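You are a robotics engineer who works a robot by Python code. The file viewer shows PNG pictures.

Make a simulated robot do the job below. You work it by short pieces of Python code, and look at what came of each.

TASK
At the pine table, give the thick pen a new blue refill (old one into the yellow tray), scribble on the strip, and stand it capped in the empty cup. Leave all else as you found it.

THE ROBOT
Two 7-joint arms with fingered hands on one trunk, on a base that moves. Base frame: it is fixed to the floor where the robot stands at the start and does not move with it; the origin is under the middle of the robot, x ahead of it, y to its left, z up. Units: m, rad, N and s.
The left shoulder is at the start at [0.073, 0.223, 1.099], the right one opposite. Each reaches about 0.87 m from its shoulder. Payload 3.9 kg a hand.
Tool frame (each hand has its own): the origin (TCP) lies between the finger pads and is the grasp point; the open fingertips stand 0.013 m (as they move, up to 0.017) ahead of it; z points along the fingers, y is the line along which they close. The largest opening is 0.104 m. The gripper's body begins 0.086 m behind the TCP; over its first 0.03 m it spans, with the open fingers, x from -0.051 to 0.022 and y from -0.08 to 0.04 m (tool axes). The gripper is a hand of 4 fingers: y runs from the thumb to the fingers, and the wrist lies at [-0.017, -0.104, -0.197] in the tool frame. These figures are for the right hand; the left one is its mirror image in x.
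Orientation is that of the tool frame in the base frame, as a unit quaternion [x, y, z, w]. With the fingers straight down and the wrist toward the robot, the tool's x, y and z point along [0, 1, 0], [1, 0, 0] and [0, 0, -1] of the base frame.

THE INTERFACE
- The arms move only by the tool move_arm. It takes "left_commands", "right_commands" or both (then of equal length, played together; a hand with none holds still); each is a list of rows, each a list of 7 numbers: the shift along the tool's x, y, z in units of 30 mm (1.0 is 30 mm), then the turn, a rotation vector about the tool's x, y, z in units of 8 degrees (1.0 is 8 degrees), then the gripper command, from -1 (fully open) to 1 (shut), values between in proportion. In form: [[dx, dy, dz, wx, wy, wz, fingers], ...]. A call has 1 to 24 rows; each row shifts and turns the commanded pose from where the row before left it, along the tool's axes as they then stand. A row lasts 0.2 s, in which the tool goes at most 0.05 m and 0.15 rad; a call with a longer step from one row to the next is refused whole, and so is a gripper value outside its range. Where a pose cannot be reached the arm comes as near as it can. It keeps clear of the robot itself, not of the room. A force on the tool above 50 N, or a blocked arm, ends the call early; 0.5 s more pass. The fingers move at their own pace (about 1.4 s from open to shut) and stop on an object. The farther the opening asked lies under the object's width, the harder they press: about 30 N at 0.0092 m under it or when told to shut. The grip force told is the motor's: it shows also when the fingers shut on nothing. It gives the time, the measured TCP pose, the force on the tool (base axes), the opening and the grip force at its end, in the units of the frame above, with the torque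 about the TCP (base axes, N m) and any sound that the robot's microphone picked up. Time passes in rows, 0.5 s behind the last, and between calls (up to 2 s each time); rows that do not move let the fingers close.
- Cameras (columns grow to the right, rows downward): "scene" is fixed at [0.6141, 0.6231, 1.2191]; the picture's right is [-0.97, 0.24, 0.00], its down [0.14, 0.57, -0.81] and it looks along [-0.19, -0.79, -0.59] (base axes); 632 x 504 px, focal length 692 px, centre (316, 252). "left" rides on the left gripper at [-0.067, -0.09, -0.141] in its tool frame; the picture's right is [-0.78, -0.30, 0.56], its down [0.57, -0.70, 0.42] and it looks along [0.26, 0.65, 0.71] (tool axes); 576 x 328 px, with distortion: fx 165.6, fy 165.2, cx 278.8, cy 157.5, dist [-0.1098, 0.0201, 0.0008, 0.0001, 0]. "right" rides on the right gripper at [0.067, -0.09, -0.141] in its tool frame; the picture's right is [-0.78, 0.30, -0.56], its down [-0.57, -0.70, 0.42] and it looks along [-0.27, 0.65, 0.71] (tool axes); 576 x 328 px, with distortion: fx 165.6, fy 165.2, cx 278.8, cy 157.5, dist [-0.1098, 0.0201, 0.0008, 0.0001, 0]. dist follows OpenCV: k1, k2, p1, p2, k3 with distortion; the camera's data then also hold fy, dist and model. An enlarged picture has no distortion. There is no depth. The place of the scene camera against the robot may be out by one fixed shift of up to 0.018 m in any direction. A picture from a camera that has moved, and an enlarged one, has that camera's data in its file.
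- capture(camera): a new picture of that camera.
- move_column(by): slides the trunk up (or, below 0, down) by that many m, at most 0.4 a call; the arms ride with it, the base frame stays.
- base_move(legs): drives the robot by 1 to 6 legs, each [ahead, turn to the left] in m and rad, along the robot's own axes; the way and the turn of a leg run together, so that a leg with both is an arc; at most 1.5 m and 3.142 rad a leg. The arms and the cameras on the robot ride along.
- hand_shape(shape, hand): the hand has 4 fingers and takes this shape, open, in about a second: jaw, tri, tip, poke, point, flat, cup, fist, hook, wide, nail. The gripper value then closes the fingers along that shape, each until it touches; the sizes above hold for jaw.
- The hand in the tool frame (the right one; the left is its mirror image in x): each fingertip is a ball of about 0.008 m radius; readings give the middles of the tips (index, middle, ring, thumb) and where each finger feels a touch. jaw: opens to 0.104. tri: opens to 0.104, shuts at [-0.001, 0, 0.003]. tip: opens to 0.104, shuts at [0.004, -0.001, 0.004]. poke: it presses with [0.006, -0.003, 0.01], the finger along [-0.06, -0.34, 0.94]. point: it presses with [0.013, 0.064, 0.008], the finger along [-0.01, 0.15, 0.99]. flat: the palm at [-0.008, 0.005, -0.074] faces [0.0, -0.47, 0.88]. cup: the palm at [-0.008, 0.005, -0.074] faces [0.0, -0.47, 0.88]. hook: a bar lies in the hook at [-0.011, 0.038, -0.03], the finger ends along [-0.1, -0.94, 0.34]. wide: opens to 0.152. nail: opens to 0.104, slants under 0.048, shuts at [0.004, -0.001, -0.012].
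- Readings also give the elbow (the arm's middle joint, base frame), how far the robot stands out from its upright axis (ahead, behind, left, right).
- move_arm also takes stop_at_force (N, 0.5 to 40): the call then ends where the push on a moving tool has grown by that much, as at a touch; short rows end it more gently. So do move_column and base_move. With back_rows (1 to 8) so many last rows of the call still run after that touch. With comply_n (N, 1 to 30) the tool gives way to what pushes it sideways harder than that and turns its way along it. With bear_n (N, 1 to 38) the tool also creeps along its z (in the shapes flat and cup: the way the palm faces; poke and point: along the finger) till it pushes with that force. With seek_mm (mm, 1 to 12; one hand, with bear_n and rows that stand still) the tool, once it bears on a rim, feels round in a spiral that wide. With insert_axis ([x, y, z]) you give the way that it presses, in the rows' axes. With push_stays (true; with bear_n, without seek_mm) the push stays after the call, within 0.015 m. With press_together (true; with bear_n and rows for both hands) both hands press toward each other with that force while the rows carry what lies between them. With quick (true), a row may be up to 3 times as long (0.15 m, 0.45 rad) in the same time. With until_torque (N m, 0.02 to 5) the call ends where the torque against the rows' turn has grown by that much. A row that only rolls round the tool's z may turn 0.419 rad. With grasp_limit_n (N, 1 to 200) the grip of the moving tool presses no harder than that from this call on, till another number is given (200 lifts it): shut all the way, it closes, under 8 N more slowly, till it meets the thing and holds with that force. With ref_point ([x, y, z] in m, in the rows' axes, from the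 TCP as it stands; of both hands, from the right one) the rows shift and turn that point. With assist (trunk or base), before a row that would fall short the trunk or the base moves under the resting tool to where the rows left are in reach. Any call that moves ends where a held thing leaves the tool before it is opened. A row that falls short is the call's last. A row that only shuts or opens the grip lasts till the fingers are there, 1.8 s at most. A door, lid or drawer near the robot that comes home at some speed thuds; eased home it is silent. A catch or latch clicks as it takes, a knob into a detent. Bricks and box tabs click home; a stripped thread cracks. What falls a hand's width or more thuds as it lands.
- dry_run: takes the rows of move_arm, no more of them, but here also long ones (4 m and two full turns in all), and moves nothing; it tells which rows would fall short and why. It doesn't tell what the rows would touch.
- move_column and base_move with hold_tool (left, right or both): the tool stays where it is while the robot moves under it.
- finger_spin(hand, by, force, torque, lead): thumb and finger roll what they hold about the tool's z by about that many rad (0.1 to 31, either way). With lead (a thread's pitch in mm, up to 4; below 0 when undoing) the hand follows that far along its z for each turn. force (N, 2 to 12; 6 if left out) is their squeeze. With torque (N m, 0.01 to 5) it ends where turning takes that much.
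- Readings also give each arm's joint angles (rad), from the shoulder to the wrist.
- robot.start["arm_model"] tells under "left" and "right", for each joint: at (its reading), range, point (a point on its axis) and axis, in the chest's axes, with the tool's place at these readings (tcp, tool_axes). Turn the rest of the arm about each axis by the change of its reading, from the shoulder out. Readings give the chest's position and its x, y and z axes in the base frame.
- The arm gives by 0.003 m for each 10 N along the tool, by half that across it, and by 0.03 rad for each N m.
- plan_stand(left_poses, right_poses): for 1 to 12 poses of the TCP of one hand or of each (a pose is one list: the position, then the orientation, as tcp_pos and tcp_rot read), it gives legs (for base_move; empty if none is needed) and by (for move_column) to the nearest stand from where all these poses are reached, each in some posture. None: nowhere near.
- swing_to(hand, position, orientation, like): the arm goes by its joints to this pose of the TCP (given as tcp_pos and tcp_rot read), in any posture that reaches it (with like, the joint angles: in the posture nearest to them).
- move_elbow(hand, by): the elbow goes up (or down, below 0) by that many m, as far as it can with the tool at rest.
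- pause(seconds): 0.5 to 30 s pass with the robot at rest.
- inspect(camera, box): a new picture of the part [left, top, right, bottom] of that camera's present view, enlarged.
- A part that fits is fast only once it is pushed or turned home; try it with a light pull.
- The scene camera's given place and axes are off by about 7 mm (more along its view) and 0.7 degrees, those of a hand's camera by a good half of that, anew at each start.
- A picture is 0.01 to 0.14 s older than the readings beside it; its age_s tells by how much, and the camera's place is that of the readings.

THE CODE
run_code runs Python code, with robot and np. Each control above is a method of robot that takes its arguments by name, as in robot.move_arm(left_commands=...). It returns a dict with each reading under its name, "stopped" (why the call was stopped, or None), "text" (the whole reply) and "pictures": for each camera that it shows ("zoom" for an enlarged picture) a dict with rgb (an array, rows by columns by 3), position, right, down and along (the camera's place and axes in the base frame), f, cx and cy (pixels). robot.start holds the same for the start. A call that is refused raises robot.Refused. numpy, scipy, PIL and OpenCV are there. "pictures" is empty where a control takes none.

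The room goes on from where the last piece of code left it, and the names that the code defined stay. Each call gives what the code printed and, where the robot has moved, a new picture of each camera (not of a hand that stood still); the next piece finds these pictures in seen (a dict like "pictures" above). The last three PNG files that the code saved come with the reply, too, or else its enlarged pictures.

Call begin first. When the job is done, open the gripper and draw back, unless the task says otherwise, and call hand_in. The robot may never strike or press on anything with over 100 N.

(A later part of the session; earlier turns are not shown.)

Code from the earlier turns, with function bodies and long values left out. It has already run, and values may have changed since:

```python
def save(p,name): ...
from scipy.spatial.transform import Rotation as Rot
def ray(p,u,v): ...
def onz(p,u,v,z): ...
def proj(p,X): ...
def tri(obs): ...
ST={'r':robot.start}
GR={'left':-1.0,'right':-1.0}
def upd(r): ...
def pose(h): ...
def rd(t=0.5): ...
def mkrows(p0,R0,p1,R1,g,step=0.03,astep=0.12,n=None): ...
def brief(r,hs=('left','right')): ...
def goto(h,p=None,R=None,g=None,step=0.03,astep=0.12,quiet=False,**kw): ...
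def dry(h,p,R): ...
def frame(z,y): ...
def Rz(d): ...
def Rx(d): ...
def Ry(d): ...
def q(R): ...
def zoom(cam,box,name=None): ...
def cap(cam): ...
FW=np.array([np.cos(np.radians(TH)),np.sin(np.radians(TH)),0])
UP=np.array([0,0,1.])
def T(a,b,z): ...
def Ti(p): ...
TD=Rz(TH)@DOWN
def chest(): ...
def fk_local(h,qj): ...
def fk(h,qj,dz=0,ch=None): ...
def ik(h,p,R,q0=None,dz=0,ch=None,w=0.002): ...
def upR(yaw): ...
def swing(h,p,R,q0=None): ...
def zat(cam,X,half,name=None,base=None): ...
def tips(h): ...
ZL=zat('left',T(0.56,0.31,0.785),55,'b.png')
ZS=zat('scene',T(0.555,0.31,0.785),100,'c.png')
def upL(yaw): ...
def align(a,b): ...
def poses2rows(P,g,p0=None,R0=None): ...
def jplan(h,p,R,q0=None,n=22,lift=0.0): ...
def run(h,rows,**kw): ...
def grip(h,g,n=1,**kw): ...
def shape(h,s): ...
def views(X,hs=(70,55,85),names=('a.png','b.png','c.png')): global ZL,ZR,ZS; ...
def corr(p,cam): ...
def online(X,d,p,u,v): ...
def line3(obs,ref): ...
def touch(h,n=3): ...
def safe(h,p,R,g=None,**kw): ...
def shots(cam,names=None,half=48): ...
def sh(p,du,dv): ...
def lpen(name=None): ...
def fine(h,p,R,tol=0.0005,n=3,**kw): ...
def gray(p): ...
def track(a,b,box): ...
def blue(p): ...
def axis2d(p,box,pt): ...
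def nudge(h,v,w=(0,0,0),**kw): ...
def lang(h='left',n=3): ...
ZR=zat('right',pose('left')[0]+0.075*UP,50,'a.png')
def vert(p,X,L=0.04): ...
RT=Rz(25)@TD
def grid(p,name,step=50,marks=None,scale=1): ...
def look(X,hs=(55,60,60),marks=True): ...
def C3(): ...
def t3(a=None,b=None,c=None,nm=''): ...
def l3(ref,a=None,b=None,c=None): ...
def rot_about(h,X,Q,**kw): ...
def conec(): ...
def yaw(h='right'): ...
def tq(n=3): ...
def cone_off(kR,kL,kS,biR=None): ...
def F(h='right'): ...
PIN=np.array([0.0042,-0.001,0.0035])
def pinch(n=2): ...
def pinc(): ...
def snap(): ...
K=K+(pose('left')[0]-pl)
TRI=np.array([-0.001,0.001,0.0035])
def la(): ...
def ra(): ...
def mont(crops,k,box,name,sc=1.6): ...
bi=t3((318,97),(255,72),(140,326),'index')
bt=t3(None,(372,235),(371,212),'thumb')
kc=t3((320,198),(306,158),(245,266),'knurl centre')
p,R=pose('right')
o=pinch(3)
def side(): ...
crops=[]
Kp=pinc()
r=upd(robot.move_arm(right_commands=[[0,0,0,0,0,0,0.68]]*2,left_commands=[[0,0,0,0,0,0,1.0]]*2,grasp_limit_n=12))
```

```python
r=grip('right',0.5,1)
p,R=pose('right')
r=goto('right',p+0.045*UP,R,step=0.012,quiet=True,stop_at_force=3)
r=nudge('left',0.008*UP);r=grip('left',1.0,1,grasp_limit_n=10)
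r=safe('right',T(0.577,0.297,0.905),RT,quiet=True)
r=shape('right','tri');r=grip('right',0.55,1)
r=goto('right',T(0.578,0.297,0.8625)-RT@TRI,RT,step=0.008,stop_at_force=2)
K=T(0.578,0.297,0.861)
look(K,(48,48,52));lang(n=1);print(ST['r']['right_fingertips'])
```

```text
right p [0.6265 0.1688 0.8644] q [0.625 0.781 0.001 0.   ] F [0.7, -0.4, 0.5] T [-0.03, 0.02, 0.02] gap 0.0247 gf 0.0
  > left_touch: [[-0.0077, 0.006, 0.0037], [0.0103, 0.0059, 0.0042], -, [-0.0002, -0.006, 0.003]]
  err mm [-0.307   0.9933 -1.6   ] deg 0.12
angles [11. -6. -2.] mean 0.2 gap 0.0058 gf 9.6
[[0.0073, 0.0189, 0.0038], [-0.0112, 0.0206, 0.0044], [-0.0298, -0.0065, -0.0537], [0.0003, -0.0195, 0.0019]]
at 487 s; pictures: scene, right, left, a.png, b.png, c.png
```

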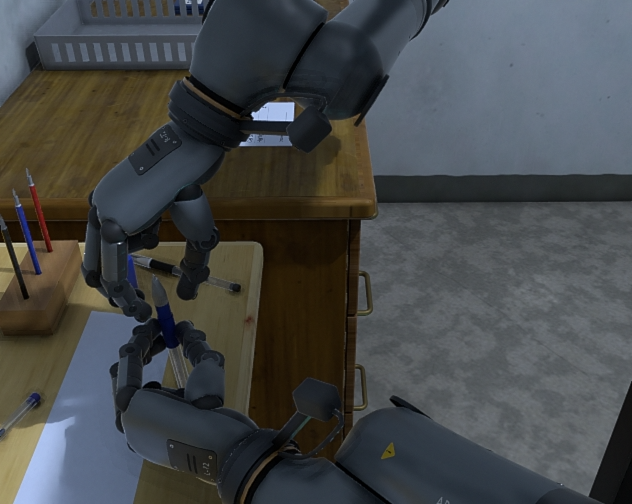

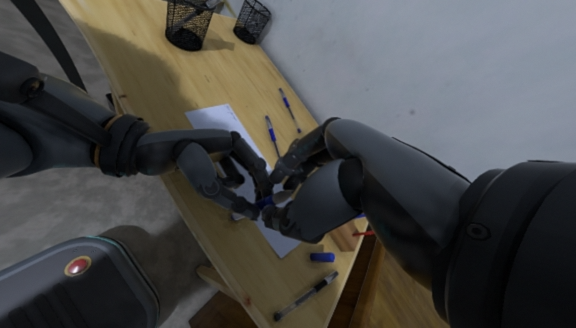

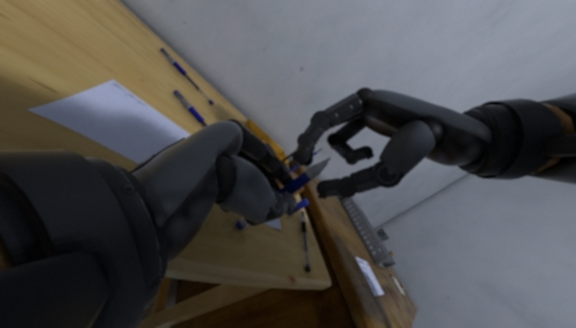

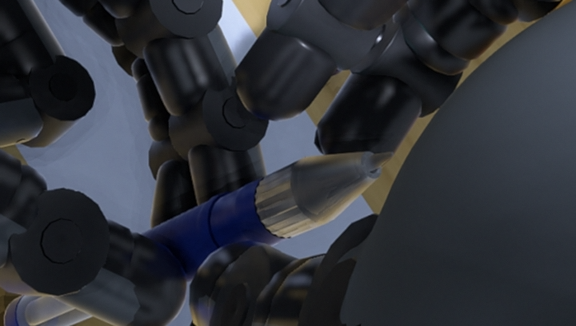

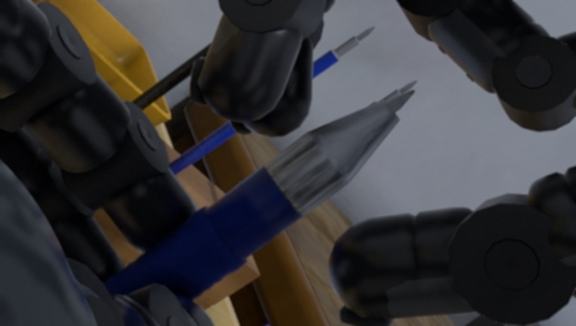

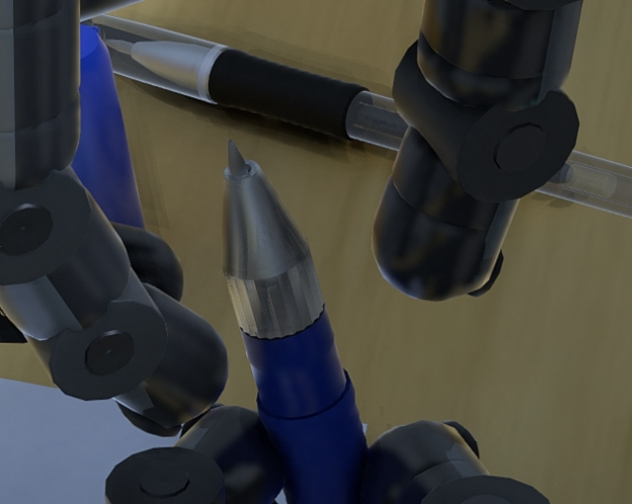

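```python
bi=t3((274,81),(238,85),(170,367),'index');bm=t3((355,134),(275,101),(128,277),'middle')
tip=t3((393,153),(414,92),(230,139),'tip');kc=t3((290,198),(303,175),(275,284),'knurl centre')
Xa,dd=l3(kc,((393,153),(22,316)),((414,92),(228,238)),((230,139),(325,470)))
p,R=pose('right');off=R.T@(kc-(bi+bm)/2)-np.array([0,-0.0185,0.002]);print(off*1000)
r=rot_about('left',kc,align(dd,UP))
r=nudge('right',R@off)
def heard(r):return [l for l in r['text'].split('\n') if 'heard' in l]
def turn(to,**kw):
    r=rot_about('right',conec(),Rz(to-yaw()),astep=kw.pop('astep',0.14),**kw);return r
def stat(r,tag=''):
    print(tag,round(yaw()),'Tz',r['right_torque'][2],r['left_torque'][2],'F',F(),'gf',r['right_grip_force'],'L',la(),'R',ra(),heard(r),r['stopped'] or '')
r=grip('right',1.0,3,grasp_limit_n=5);stat(r,'grip')
for y in (60,95,130):
    r=turn(y,stop_at_force=3);stat(r)
    if r['stopped']:break
r=grip('right',0.64,2)
r=turn(25,stop_at_force=3);stat(r,'back')
look(K,(48,48,52))
```

```text
index [0.5887 0.3143 0.8621] res [1.1 1.6 0.5] in right [ 9.1 18.1  2.7]
middle [0.5973 0.2963 0.8629] res [1.4 1.8 0.5] in right [-10.8  18.3   1.8]
tip [0.5814 0.2943 0.8853] res [1.6 2.  1.2] in right [ -5.9   3.1 -20.6]
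knurl centre [0.5779 0.2957 0.8608] res [2.1 2.4 0.4] in right [-3.2  0.4  3.9]
axis [0.5795 0.2941 0.8605] [ 0.1115 -0.0329  0.9932] [ 0.6 -1.4  0.9] [1.6  0.67 0.02]
[-2.3432  0.7417 -0.3173]
grip 25 Tz 0.0 0.03 F [-0.05 -0.2  -0.3 ] gf 3.5 L [12.  0. -8.] R [230. 324.  91.] [] 
 60 Tz -0.02 0.0 F [ 0.4  -0.05 -0.1 ] gf 3.7 L [ 3. -5.  1.] R [213. 324.  94.] [] 
 95 Tz -0.01 -0.02 F [-0.05  0.25  0.5 ] gf 3.4 L [-5. -2.  6.] R [236. 332. 101.] [] 
 130 Tz 0.0 0.01 F [-0.45  0.    0.35] gf 3.7 L [ 6. -2.  6.] R [236. 329. 102.] [] 
back 25 Tz 0.0 0.02 F [ 0.   -0.45  0.3 ] gf 0.1 L [-5. -3.  5.] R [nan nan nan] []
at 500 s; pictures: scene, right, left, a.png, b.png, c.png
```

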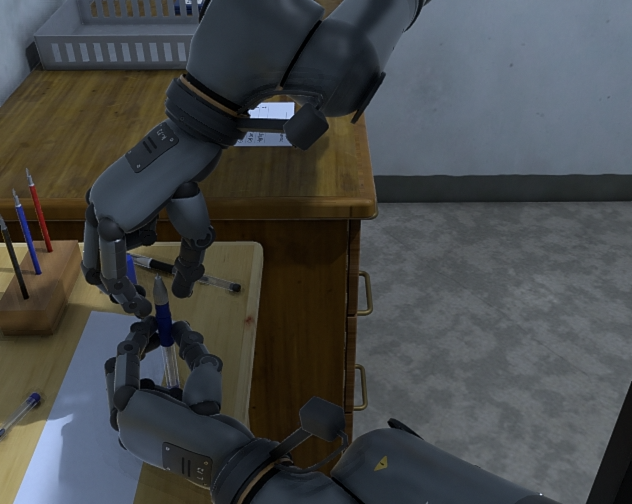

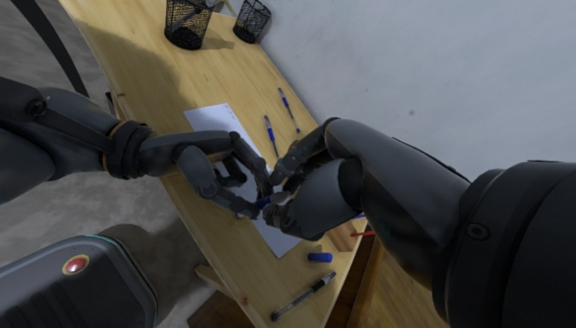

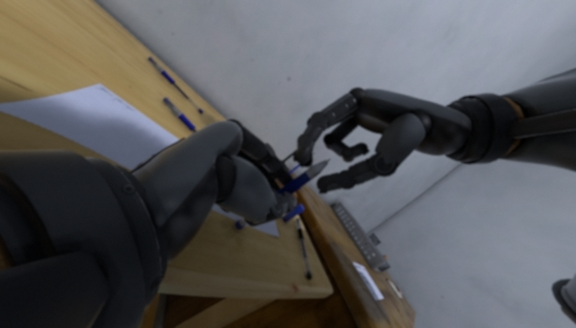

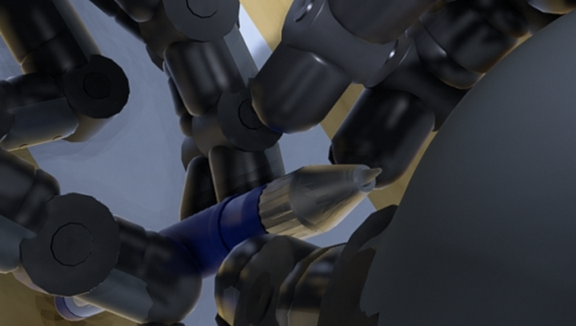

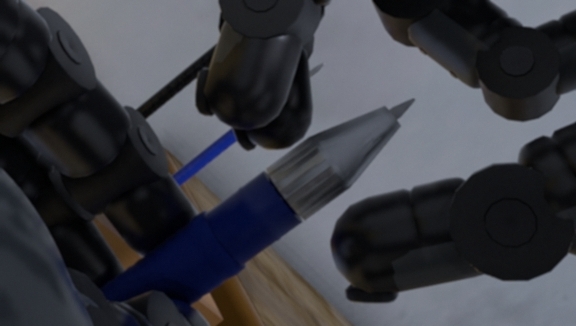

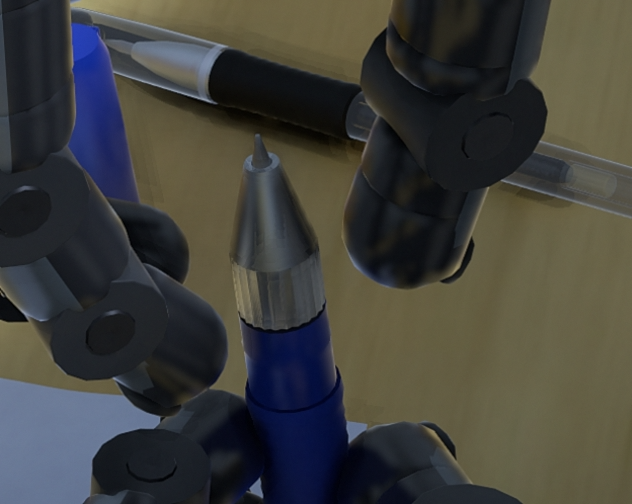

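```python
TOT=160;free=False
def seam(): return zoom('left',[262,145,358,200])['rgb'][40:260,200:460]
ims=[seam()]
for k in range(3):
    r=turn(0,stop_at_force=3)
    r=grip('right',1.0,3,grasp_limit_n=5);stat(r,'grip')
    r=turn(135,stop_at_force=3);stat(r,'turned');TOT+=135
    if r['stopped']:break
    r=nudge('right',0.0025*UP);r=rd();fz=(r['right_mean force'][2]-r['left_mean force'][2])/2;print('pull',round(fz,2),TOT,heard(r))
    if fz>-0.5: free=True;ims.append(seam());break
    r=nudge('right',-0.002*UP)
    r=grip('right',0.64,2)
    r=turn(25,stop_at_force=3);ims.append(seam())
save(np.hstack(ims),'d.png')
look(K,(0,48,52));print(free)
```

```text
grip 0 Tz -0.02 -0.03 F [-0.4   0.05  0.25] gf 4.1 L [-5. -5. 11.] R [201. 307. 113.] [] 
turned 135 Tz 0.03 0.05 F [-0.65 -0.05  0.9 ] gf 5.0 L [1. 1. 8.] R [211. 293. 121.] [] 
pull -2.26 295 []
grip 0 Tz -0.03 0.01 F [-0.65  0.1   0.8 ] gf 5.0 L [-4.  1.  5.] R [225. 345. 101.] [] 
turned 135 Tz -0.02 0.05 F [-0.35  1.    0.8 ] gf 4.7 L [-9.  5. -8.] R [222. 340.  73.] [] 
pull -1.74 430 []
grip 0 Tz 0.03 -0.01 F [-0.85  0.15  0.5 ] gf 5.0 L [-2.  7.  1.] R [227. 321.  99.] [] 
turned 135 Tz 0.01 -0.01 F [-1.4  0.4  1.2] gf 4.7 L [ 5.  2. -1.] R [244. 321.  96.] [] 
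pull -0.92 565 []
False
at 539 s; pictures: scene, d.png, b.png, c.png
```

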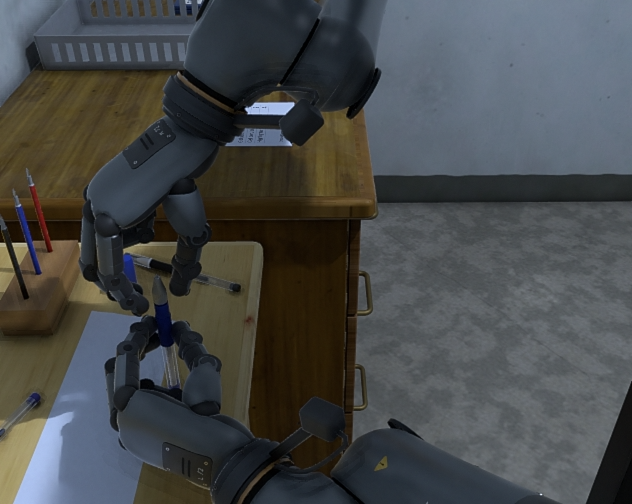

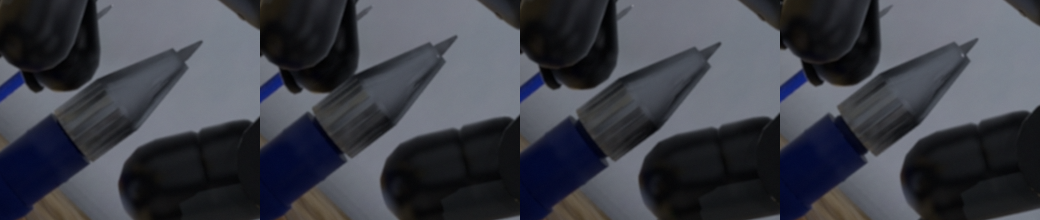

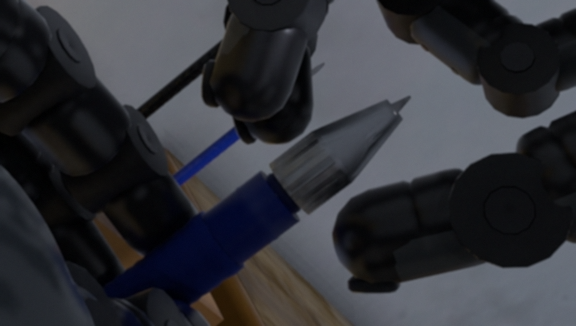

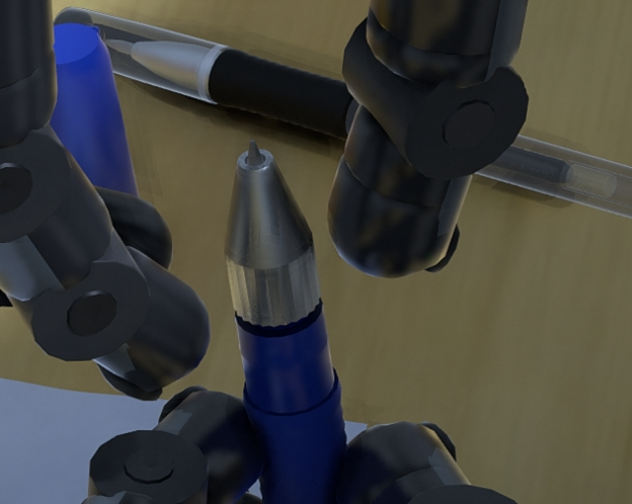

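```python
bi=t3(None,(248,83),(151,342),'index');bm=t3(None,(278,107),(115,251),'middle');kc=t3(None,(308,171),(273,276),'knurl centre')
p,R=pose('right');off=R.T@(kc-(bi+bm)/2)-np.array([0,-0.0160,0.002]);print(off*1000,ST['r']['right_fingertips'])
r=nudge('right',R@off)
def turnc(deg,c=np.array([-0.001,0.001,0.0035]),lead=0.0,astep=0.14,**kw):
    # open-loop turn about the tool z through the grip centre; deg>0 is anticlockwise from above
    n=int(np.ceil(abs(np.radians(deg))/astep));a=-np.radians(deg)/n
    Q=Rot.from_rotvec([0,0,a]).as_matrix();d=c-Q@c+np.array([0,0,-lead*deg/360/n])
    rows=[[*(d/0.03),0,0,a/np.radians(8),GR['right']]]*n
    return upd(robot.move_arm(right_commands=[[float(x) for x in r_] for r_ in rows],**kw))
ims=[seam()]
for k in range(3):
    r=turnc(-25,stop_at_force=3)
    r=grip('right',1.0,3,grasp_limit_n=5);stat(r,'grip')
    r=turnc(135,lead=0.0012,stop_at_force=3);stat(r,'turned');TOT+=135
    if r['stopped']:break
    r=nudge('right',0.0025*UP);r=rd();fz=(r['right_mean force'][2]-r['left_mean force'][2])/2;print('pull',round(fz,2),TOT,heard(r))
    if fz>-0.5: free=True;ims.append(seam());break
    r=nudge('right',-0.0025*UP)
    r=grip('right',0.64,2)
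    r=turnc(-110,stop_at_force=3);ims.append(seam())
save(np.hstack(ims),'d.png')
look(K,(0,48,52));print(free)
```

```text
index [0.5906 0.3124 0.8648] res [0.1 0.1] in right [13.2 17.   3.9]
middle [0.5986 0.2944 0.8656] res [0.2 0.2] in right [-6.5 16.8  2.9]
knurl centre [0.5775 0.2982 0.8635] res [0.6 0.6] in right [ 5.7 -0.9  5.1]
[ 2.3803 -1.7816 -0.3666] [[0.0077, 0.017, 0.0038], [-0.0107, 0.0166, 0.004], [-0.0302, -0.0068, -0.0543], [-0.0002, -0.0176, 0.0036]]
grip 0 Tz 0.03 0.0 F [-0.6  -0.05 -0.05] gf 3.7 L [4. 7. 6.] R [230. 307.  87.] [] 
turned 135 Tz -0.03 0.02 F [-0.35 -0.9   0.3 ] gf 3.6 L [ 3.  5. -4.] R [217. 333. 102.] [] 
pull -1.62 700 []
grip 0 Tz -0.02 0.01 F [0.15 0.6  0.35] gf 5.3 L [-11.   4.  -6.] R [222. 322.  97.] [] 
turned 135 Tz -0.01 -0.03 F [ 0.05 -0.2   0.65] gf 4.8 L [-2.  7. -5.] R [211. 340. 105.] [] 
pull -1.04 835 []
grip 0 Tz -0.03 0.02 F [-0.7   1.25 -0.05] gf 3.8 L [ 5.  5. -5.] R [238. 321.  99.] [] 
turned 135 Tz -0.02 0.03 F [-0.25  0.15  0.5 ] gf 3.3 L [-1.  8. -5.] R [231. 333. 111.] [] 
pull -1.79 970 []
False
at 579 s; pictures: scene, d.png, b.png, c.png
```

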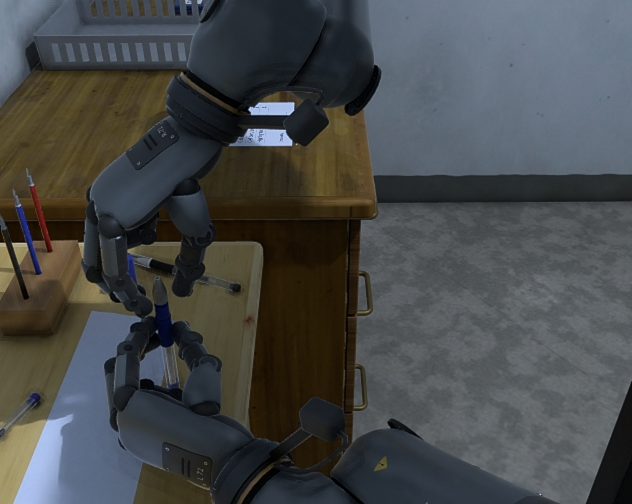

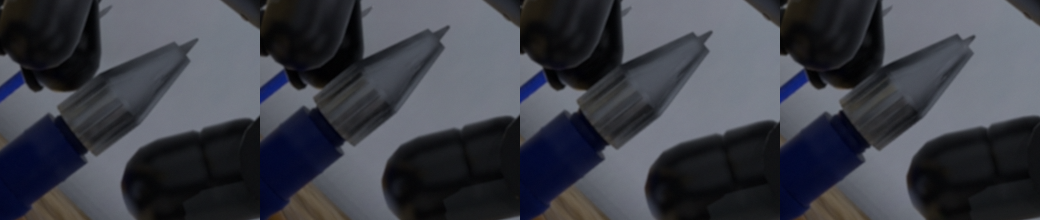

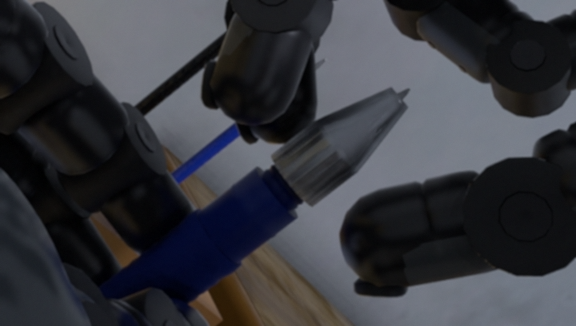

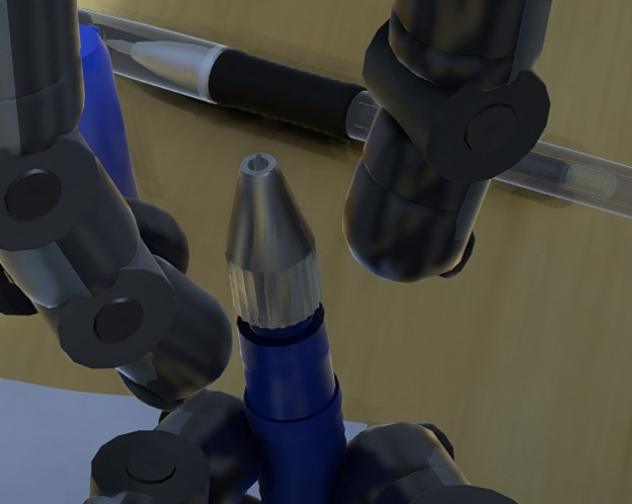

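```python
r=nudge('right',0.0005*UP+0.001*FW)
ims=[seam()]
for k in range(3):
    r=turnc(-25,stop_at_force=3)
    r=grip('right',1.0,3,grasp_limit_n=5);stat(r,'grip')
    r=turnc(135,lead=0.0012,stop_at_force=3);stat(r,'turned');TOT+=135
    if r['stopped']:break
    r=nudge('right',0.0025*UP);r=rd();fz=(r['right_mean force'][2]-r['left_mean force'][2])/2;print('pull',round(fz,2),TOT,heard(r))
    if fz>-0.5: free=True;ims.append(seam());break
    r=nudge('right',-0.0025*UP)
    r=grip('right',0.64,2)
    r=turnc(-110,stop_at_force=3);ims.append(seam())
save(np.hstack(ims),'d.png')
look(K,(48,48,52));print(free)
```

```text
grip 0 Tz -0.03 -0.01 F [-0.45  0.2   0.4 ] gf 3.9 L [ 2.  1. -6.] R [232. 324. 110.] [] 
turned 135 Tz -0.01 0.02 F [ 0.7  -0.25 -0.1 ] gf 4.0 L [ 7.  5. -5.] R [226. 328.  94.] [] 
pull -1.14 1105 []
grip 0 Tz 0.0 0.01 F [-0.25  0.65 -0.6 ] gf 4.2 L [7. 2. 5.] R [224. 322. 102.] [] 
turned 135 Tz 0.04 0.04 F [-0.65 -0.1  -0.25] gf 5.4 L [-3.  4.  5.] R [229. 316.  97.] [] 
pull -0.15 1240 []
True
at 601 s; pictures: scene, right, a.png, b.png, c.png
```

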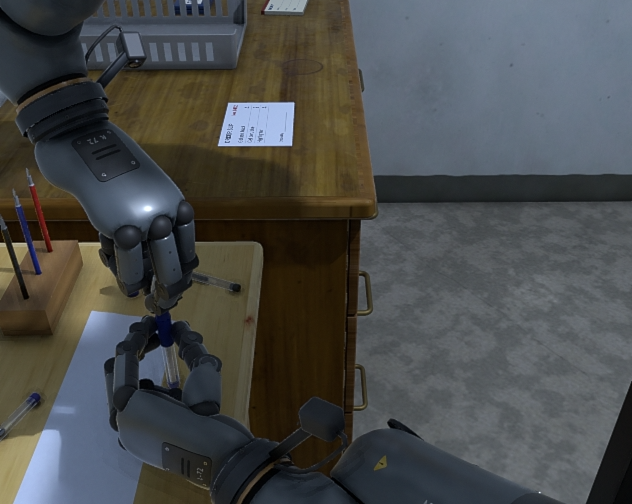

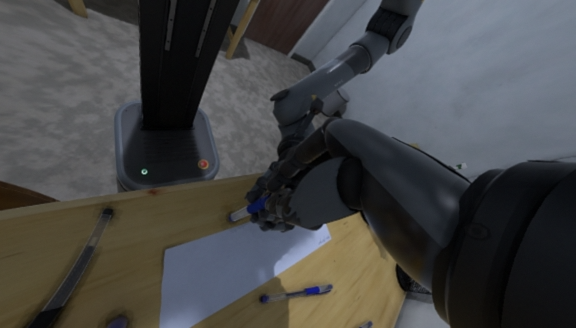

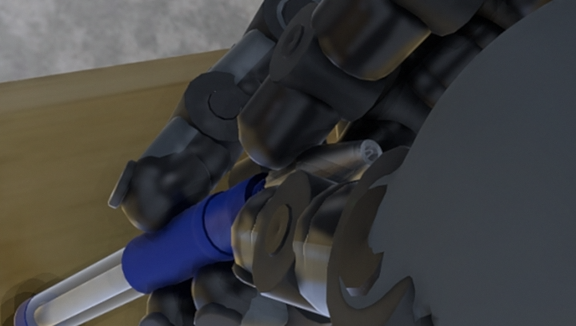

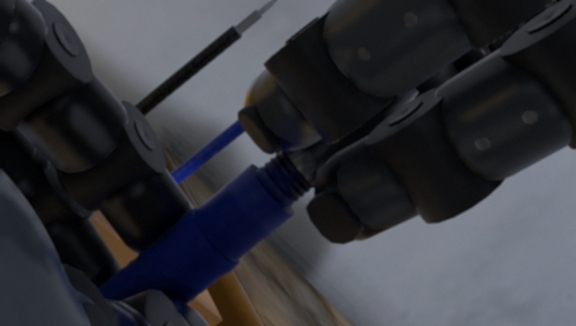

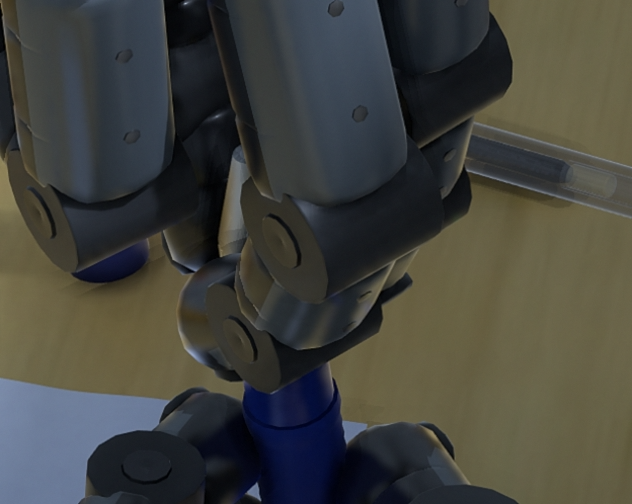

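```python
p,R=pose('right')
r=goto('right',p+0.035*UP,R,step=0.003,stop_at_force=2.5)
r=turnc(-110)
look(K+0.02*UP,(48,55,60));touch('right',1);lang(n=1)
```

```text
right p [0.629  0.1656 0.906 ] q [-0.277  0.961  0.003  0.004] F [-1.5, 0.4, -0.3] T [-0.01, 0.04, 0.03] gap 0.0001 gf 5.2
  > left_touch: [[-0.008, 0.0073, 0.0039], [0.0103, 0.0047, 0.0043], -, [-0.0001, -0.0063, 0.0034]]
  > right_touch: [[0.0037, 0.0048, 0.0032], [-0.0069, 0.0047, 0.0037], -, [-0.0005, -0.0026, 0.0033]]
  err mm [-0.4 -0.1 -0.3] deg 0.0
  index tip [6.6 9.  4.1] touch-tip [-4.  -3.8  0.1] ang 2.0
  middle tip [-11.    8.7   3.9] touch-tip [ 3.9 -3.5 -0.2] ang -3.0
  thumb tip [-0.3 -9.   3.5] touch-tip [-0.7  6.1 -1.2] ang -11.0
  gap 0.0001 gf 4.8 F [-0.27, -0.39, -0.07]
angles [12.  4.  5.] mean 6.5 gap 0.0067 gf 9.7
at 608 s; pictures: scene, right, a.png, b.png, c.png
```

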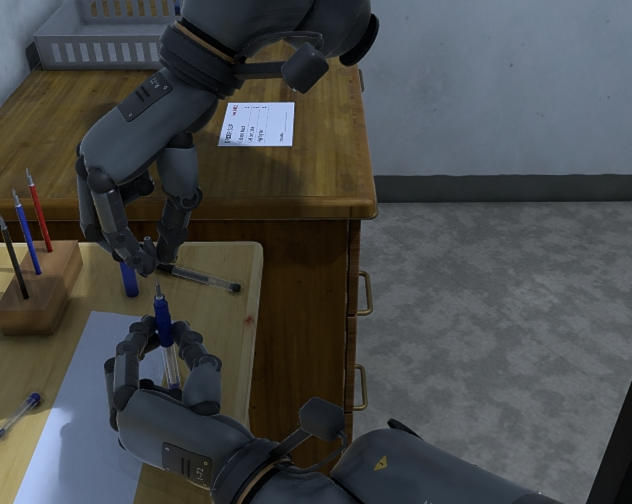

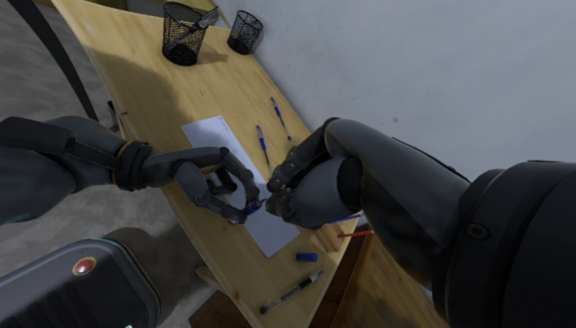

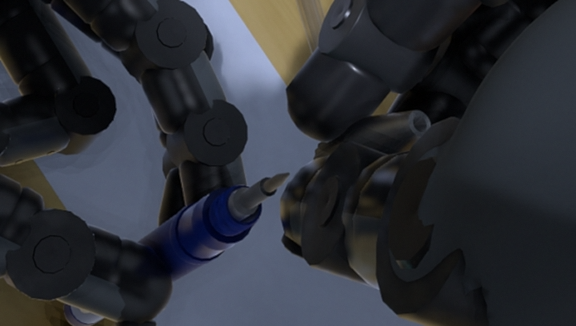

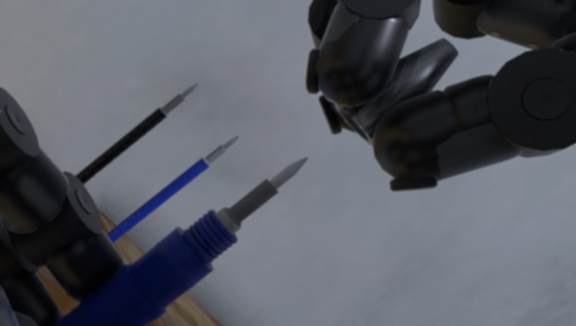

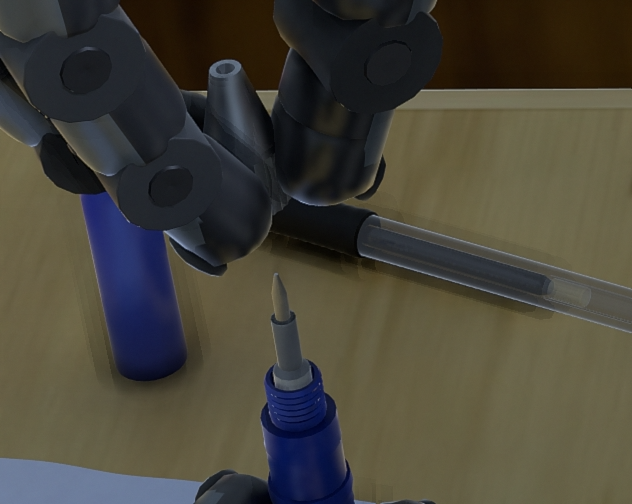

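```python
pl,Rl=pose('left');RLW=Rl.copy()
p,R=pose('right')
r=safe('right',T(0.645,0.235,0.90),R,quiet=True,step=0.015)
r=safe('left',T(0.555,0.40,0.85),Rl,quiet=True,step=0.015)
r=safe('right',T(0.645,0.235,0.775),R,quiet=True,step=0.015)
r=goto('right',T(0.645,0.235,0.75),R,step=0.0015,stop_at_force=1.5)
r=rd();print(r['right_mean force'],r['right_touch'],r['right_fingertips'])
look(T(0.645,0.235,0.755),(48,48,52))
```

```text
right p [0.6801 0.0915 0.758 ] q [ 0.627  0.779  0.002 -0.001] F [0.3, 0.8, 0.9] T [-0.02, 0.0, -0.03] gap 0.0008 gf 4.3
STOPPED stopped in row 13 (right hand): the force on the tool changed by as much as was asked; the commanded pose now lies on the row's line, as far along as the tool got
  > left_touch: [[-0.007, 0.0073, 0.0038], [0.0105, 0.0048, 0.0039], -, [0.0003, -0.0056, 0.0027]]
  > right_touch: [[0.0034, 0.0043, 0.004], [-0.0067, 0.0044, 0.0028], -, [-0.0004, -0.0041, 0.0036]]
  err mm [-0.1565 -0.7011  8.    ] deg 0.34
[0.35, 0.28, 0.68] [[0.0036, 0.0056, 0.0046], [-0.0067, 0.0048, 0.0027], None, [0.0004, -0.0046, 0.0035]] [[0.0066, 0.009, 0.0041], [-0.0106, 0.0087, 0.0026], [-0.0299, -0.0046, -0.0619], [-0.0001, -0.0091, 0.0036]]
at 618 s; pictures: scene, right, left, a.png, b.png, c.png
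```

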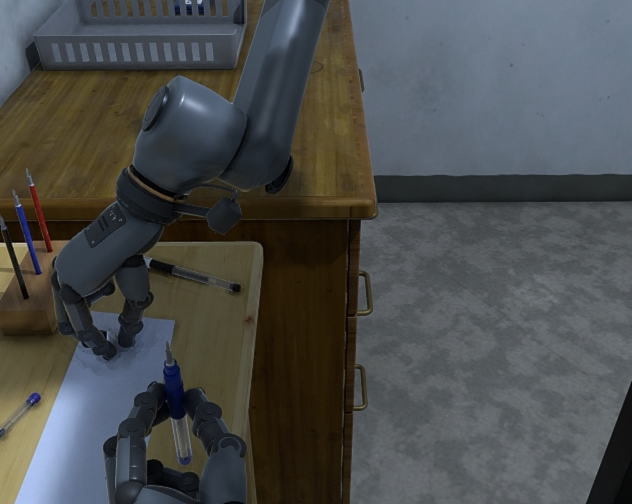

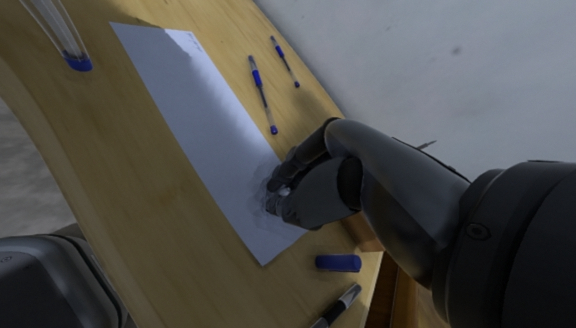

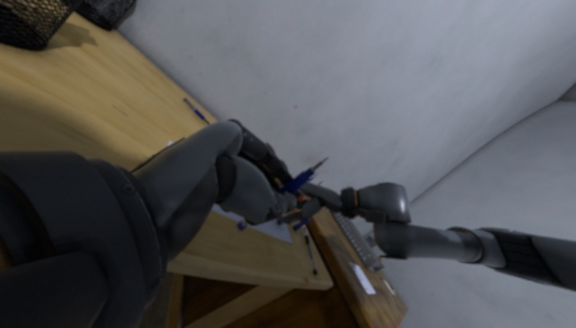

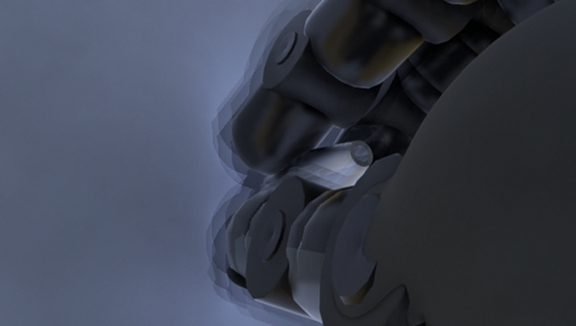

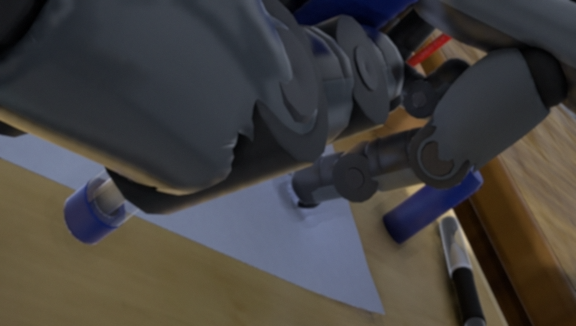

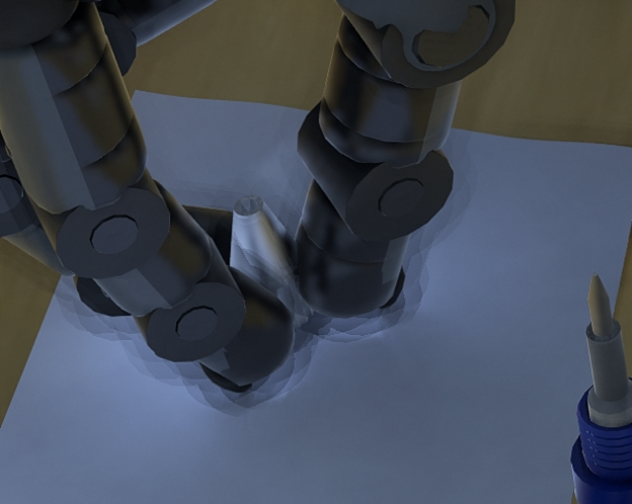

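```python
r=grip('right',1.0,2,grasp_limit_n=1.5)
r=grip('right',0.88,2);print(r['right_finger_gap'],r.get('right_touch'),heard(r))
A1=zat('scene',T(0.645,0.235,0.755),52,'a.png')
r=grip('right',0.75,1);r=grip('right',0.6,1)
CONEPOSE=pose('right')
p,R=pose('right')
r=goto('right',p+0.04*UP,R,step=0.008)
look(T(0.645,0.235,0.76),(48,0,52))
save(A1,'b.png')
```

```text
0.0082 None []
right p [0.6805 0.093  0.7991] q [ 0.628  0.778  0.002 -0.001] F [-0.6, 0.0, 0.8] T [-0.01, 0.0, -0.01] gap 0.0206 gf 0.1
  > left_touch: [[-0.008, 0.0065, 0.0037], [0.0111, 0.005, 0.0038], -, [-0.0001, -0.0061, 0.003]]
  err mm [0.1 1.8 0.2] deg 0.23
at 622 s; pictures: scene, right, a.png, c.png, b.png
```

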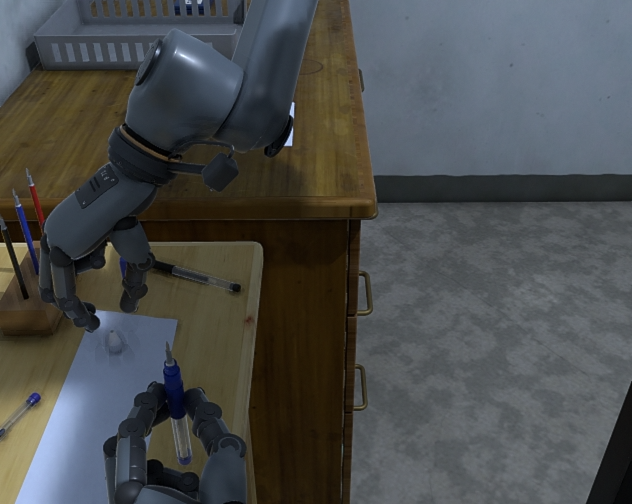

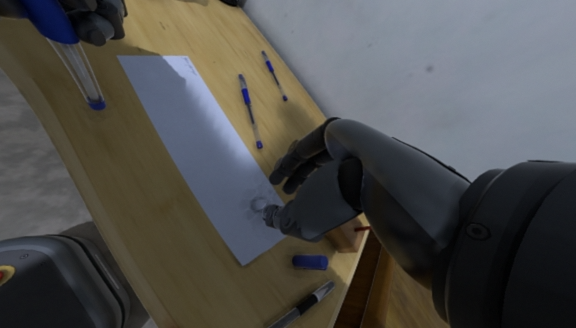

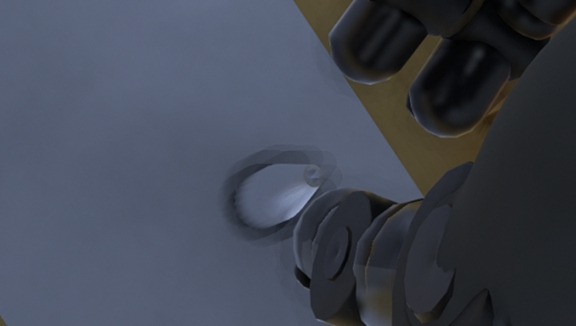

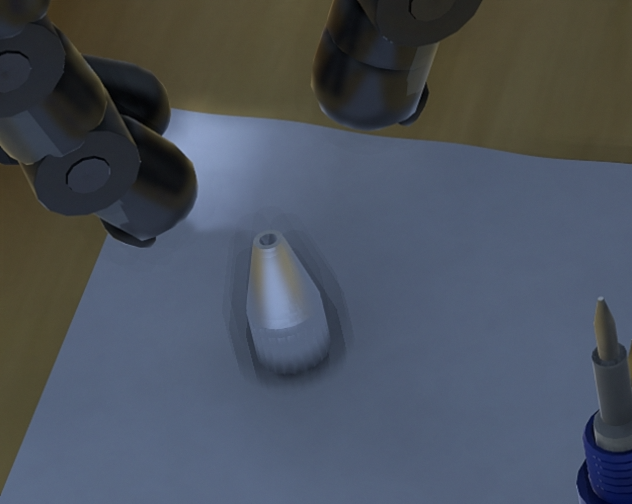

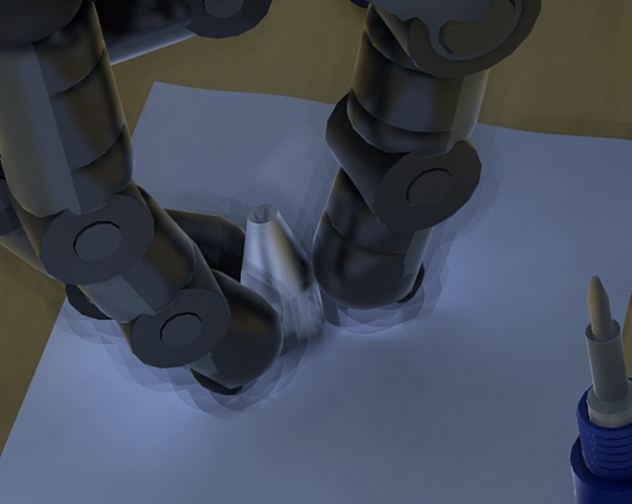

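```python
p,R=pose('right')
r=goto('right',p+0.06*UP,R,quiet=True)
r=shape('right','tip');r=grip('right',0.7,1)
RY=Rz(-25)@TD
r=safe('right',T(0.66,0.22,0.96),TD,quiet=True)
r=safe('right',T(0.80,0.06,0.96),Rz(-10)@TD,quiet=True)
ZT1=zat('right',T(0.86,0.17,0.76),90,'a.png');PT=cap('right')
for b in (0.10,0.2):
  for z in (0.77,0.9):
    for yw in (-25,0,20):print(b,z,yw,ik('right',T(0.885,b,z),Rz(yw)@TD)[1:3])
```

```text
0.1 0.77 -25 (np.float64(1.5066981223333943e-05), np.float64(0.590111707451182))
0.1 0.77 0 (np.float64(7.796172579324224e-06), np.float64(0.6937989548558932))
0.1 0.77 20 (np.float64(2.668645827544821e-05), np.float64(0.5923155258474201))
0.1 0.9 -25 (np.float64(2.5732493755372623e-06), np.float64(0.9072303942578657))
0.1 0.9 0 (np.float64(1.4544656110587291e-06), np.float64(1.1571689465872472))
0.1 0.9 20 (np.float64(3.6322477535115664e-06), np.float64(1.1665657145142636))
0.2 0.77 -25 (np.float64(0.001073409836418241), np.float64(0.33330587312333804))
0.2 0.77 0 (np.float64(2.4536345264223333e-05), np.float64(0.5532400042718305))
0.2 0.77 20 (np.float64(4.59871702194864e-05), np.float64(0.5151979226236078))
0.2 0.9 -25 (np.float64(3.8538831466631244e-06), np.float64(0.8356757811337987))
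0.2 0.9 0 (np.float64(1.8762105733655115e-06), np.float64(0.9624452730904551))
0.2 0.9 20 (np.float64(2.8704875601179032e-06), np.float64(1.0040476723952794))
at 630 s; pictures: scene, right, a.png
```

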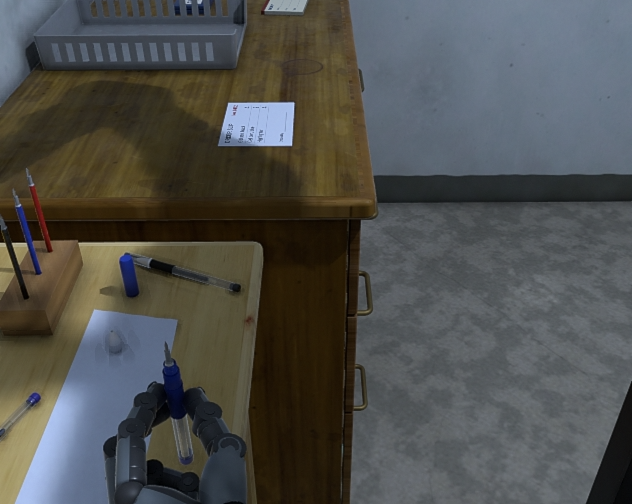

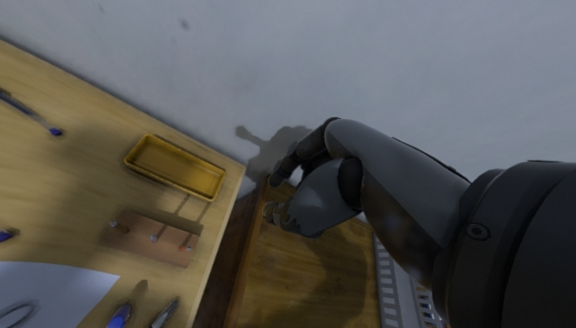

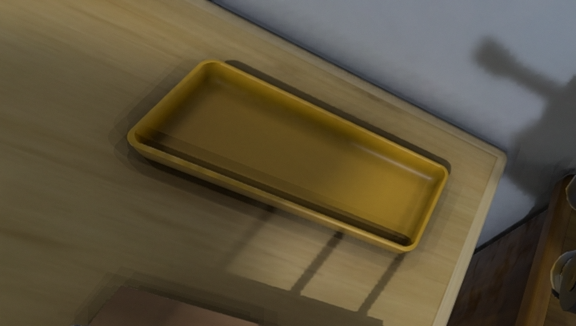

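```python
c=corr(ZT1,'right')
for uv in [(126,138),(208,58),(451,167),(413,253)]:print('tray rim',Ti(onz(c,*uv,0.762)))
print('table corner',Ti(onz(c,506,152,0.745)))
ZB=zat('right',T(0.745,0.156,0.82),60,'d.png')
ZSb=zoom('scene',[0,160,105,244]);save(ZSb,'e.png')
r=safe('right',T(0.66,0.22,0.96),TD,quiet=True)
pl,Rl=pose('left')
r=safe('left',T(0.585,0.315,0.835),RLW,quiet=True,step=0.015)
RP_=Rz(10)@TD
K=T(0.585,0.312,0.835+0.046)
r=safe('right',K+0.035*UP-RP_@PIN,RP_,quiet=True)
look(K+0.012*UP,(48,48,52))
ims=[np.asarray(z['rgb']) for z in (ZR,ZL)];save(np.vstack(ims+[np.asarray(ZB['rgb'])]),'a.png');save(np.hstack([ZS['rgb'],ZSb['rgb']]),'b.png')
import os
for f in ('c.png','d.png','e.png'):os.remove(f)
```

```text
tray rim [0.833  0.2632 0.762 ]
tray rim [0.9004 0.261  0.762 ]
tray rim [0.8987 0.0876 0.762 ]
tray rim [0.8255 0.0892 0.762 ]
table corner [0.9439 0.044  0.745 ]
at 636 s; pictures: scene, right, left, a.png, b.png
```

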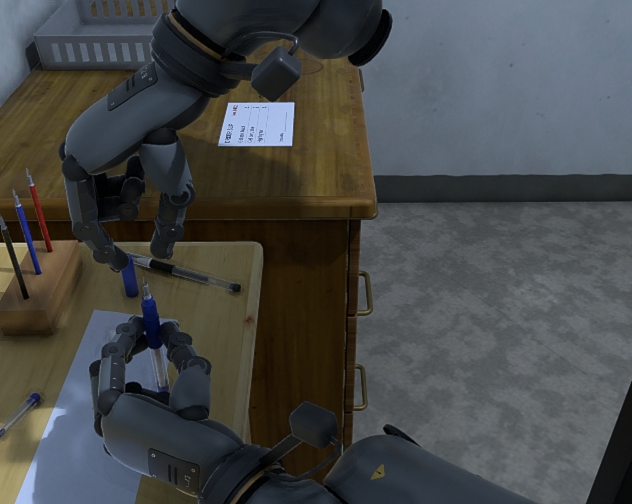

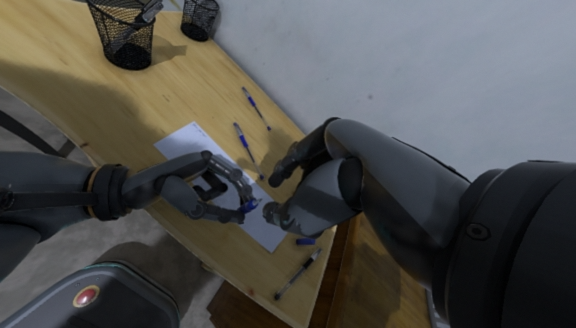

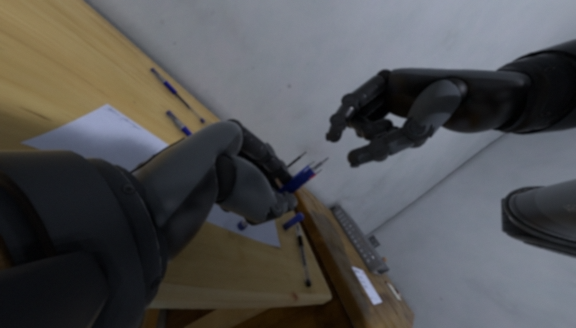

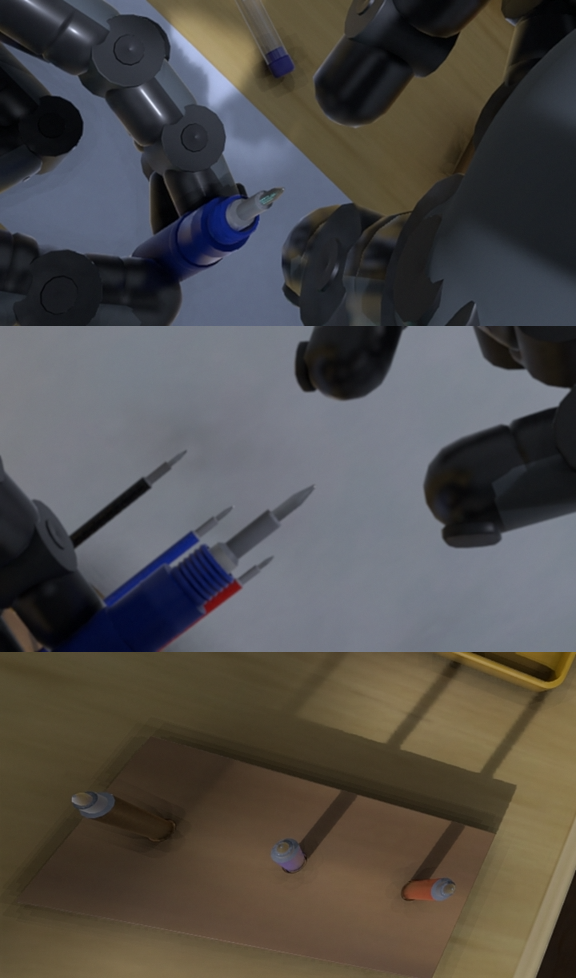

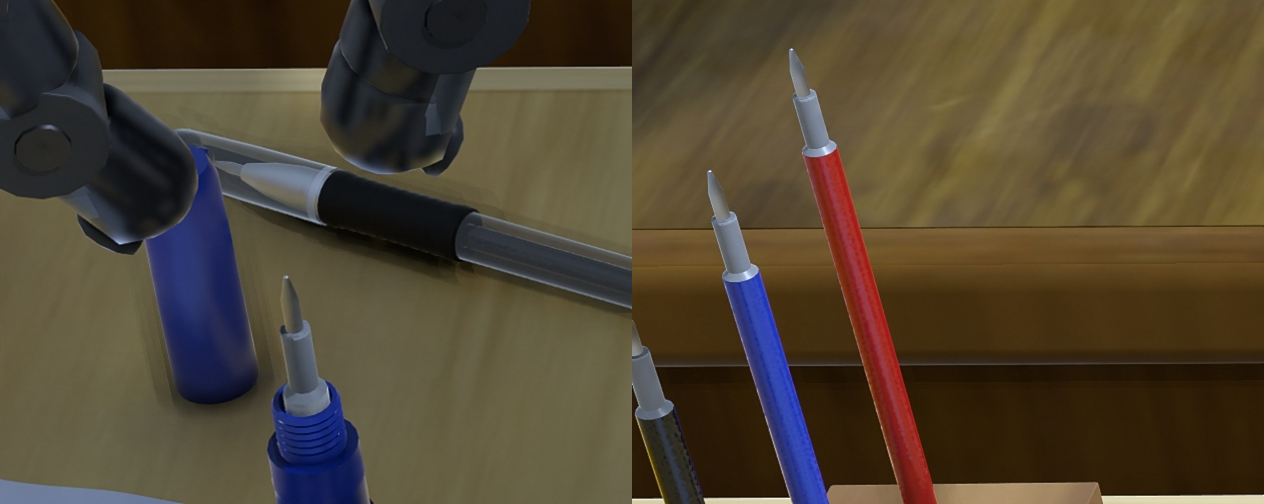

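```python
bi=t3((350,90),(349,34),(140,187),'index');bt=t3(None,(462,158),(381,112),'thumb')
tip=t3((283,189),(315,159),(286,276),'tip');pc=t3((255,205),(252,210),(301,358),'neck');th=t3((233,217),(217,235),(307,402),'mouth')
Xa,dd=l3(th,((233,217),(160,258)),((217,235),(140,290)),((307,402),(322,490)))
print(ST['r']['right_fingertips'])
p,R=pose('right');o=R.T@(pc-bi)-np.array([-0.004,-0.0145,0.0]);print(o*1000, R.T@(pc-(bi+bt)/2)*1000)
r=nudge('right',R@np.array([o[0],o[1],0.01]))
r=nudge('right',R@np.array([0,0,o[2]-0.01]),stop_at_force=2)
look(pc,(48,48,52))
```

```text
index [0.5963 0.3197 0.9159] res [2.2 2.1 0.2] in right [10.4 13.1  4.2]
thumb [0.5701 0.3078 0.9166] res [1.7 1.7] in right [  3.2 -14.8   3.4]
tip [0.5818 0.3147 0.8972] res [2.8 2.6 0.4] in right [ 8.  -2.1 22.8]
neck [0.5821 0.3139 0.8834] res [2.6 2.4 0.3] in right [ 7.2 -1.9 36.7]
mouth [0.5816 0.3143 0.8759] res [3.5 2.7 1.1] in right [ 7.8 -2.4 44.1]
axis [0.5845 0.3116 0.8762] [-0.034   0.0325  0.9989] [ 1.2 -2.2  1.3] [1.63 0.6  0.03]
[[0.0081, 0.015, 0.0043], [-0.0115, -0.0039, -0.0448], [-0.029, -0.0064, -0.0539], [0.0001, -0.0169, 0.0025]]
[ 0.8276 -0.5438 32.4527] [ 0.4239 -1.1008 32.8368]
at 638 s; pictures: scene, right, a.png, b.png, c.png
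```

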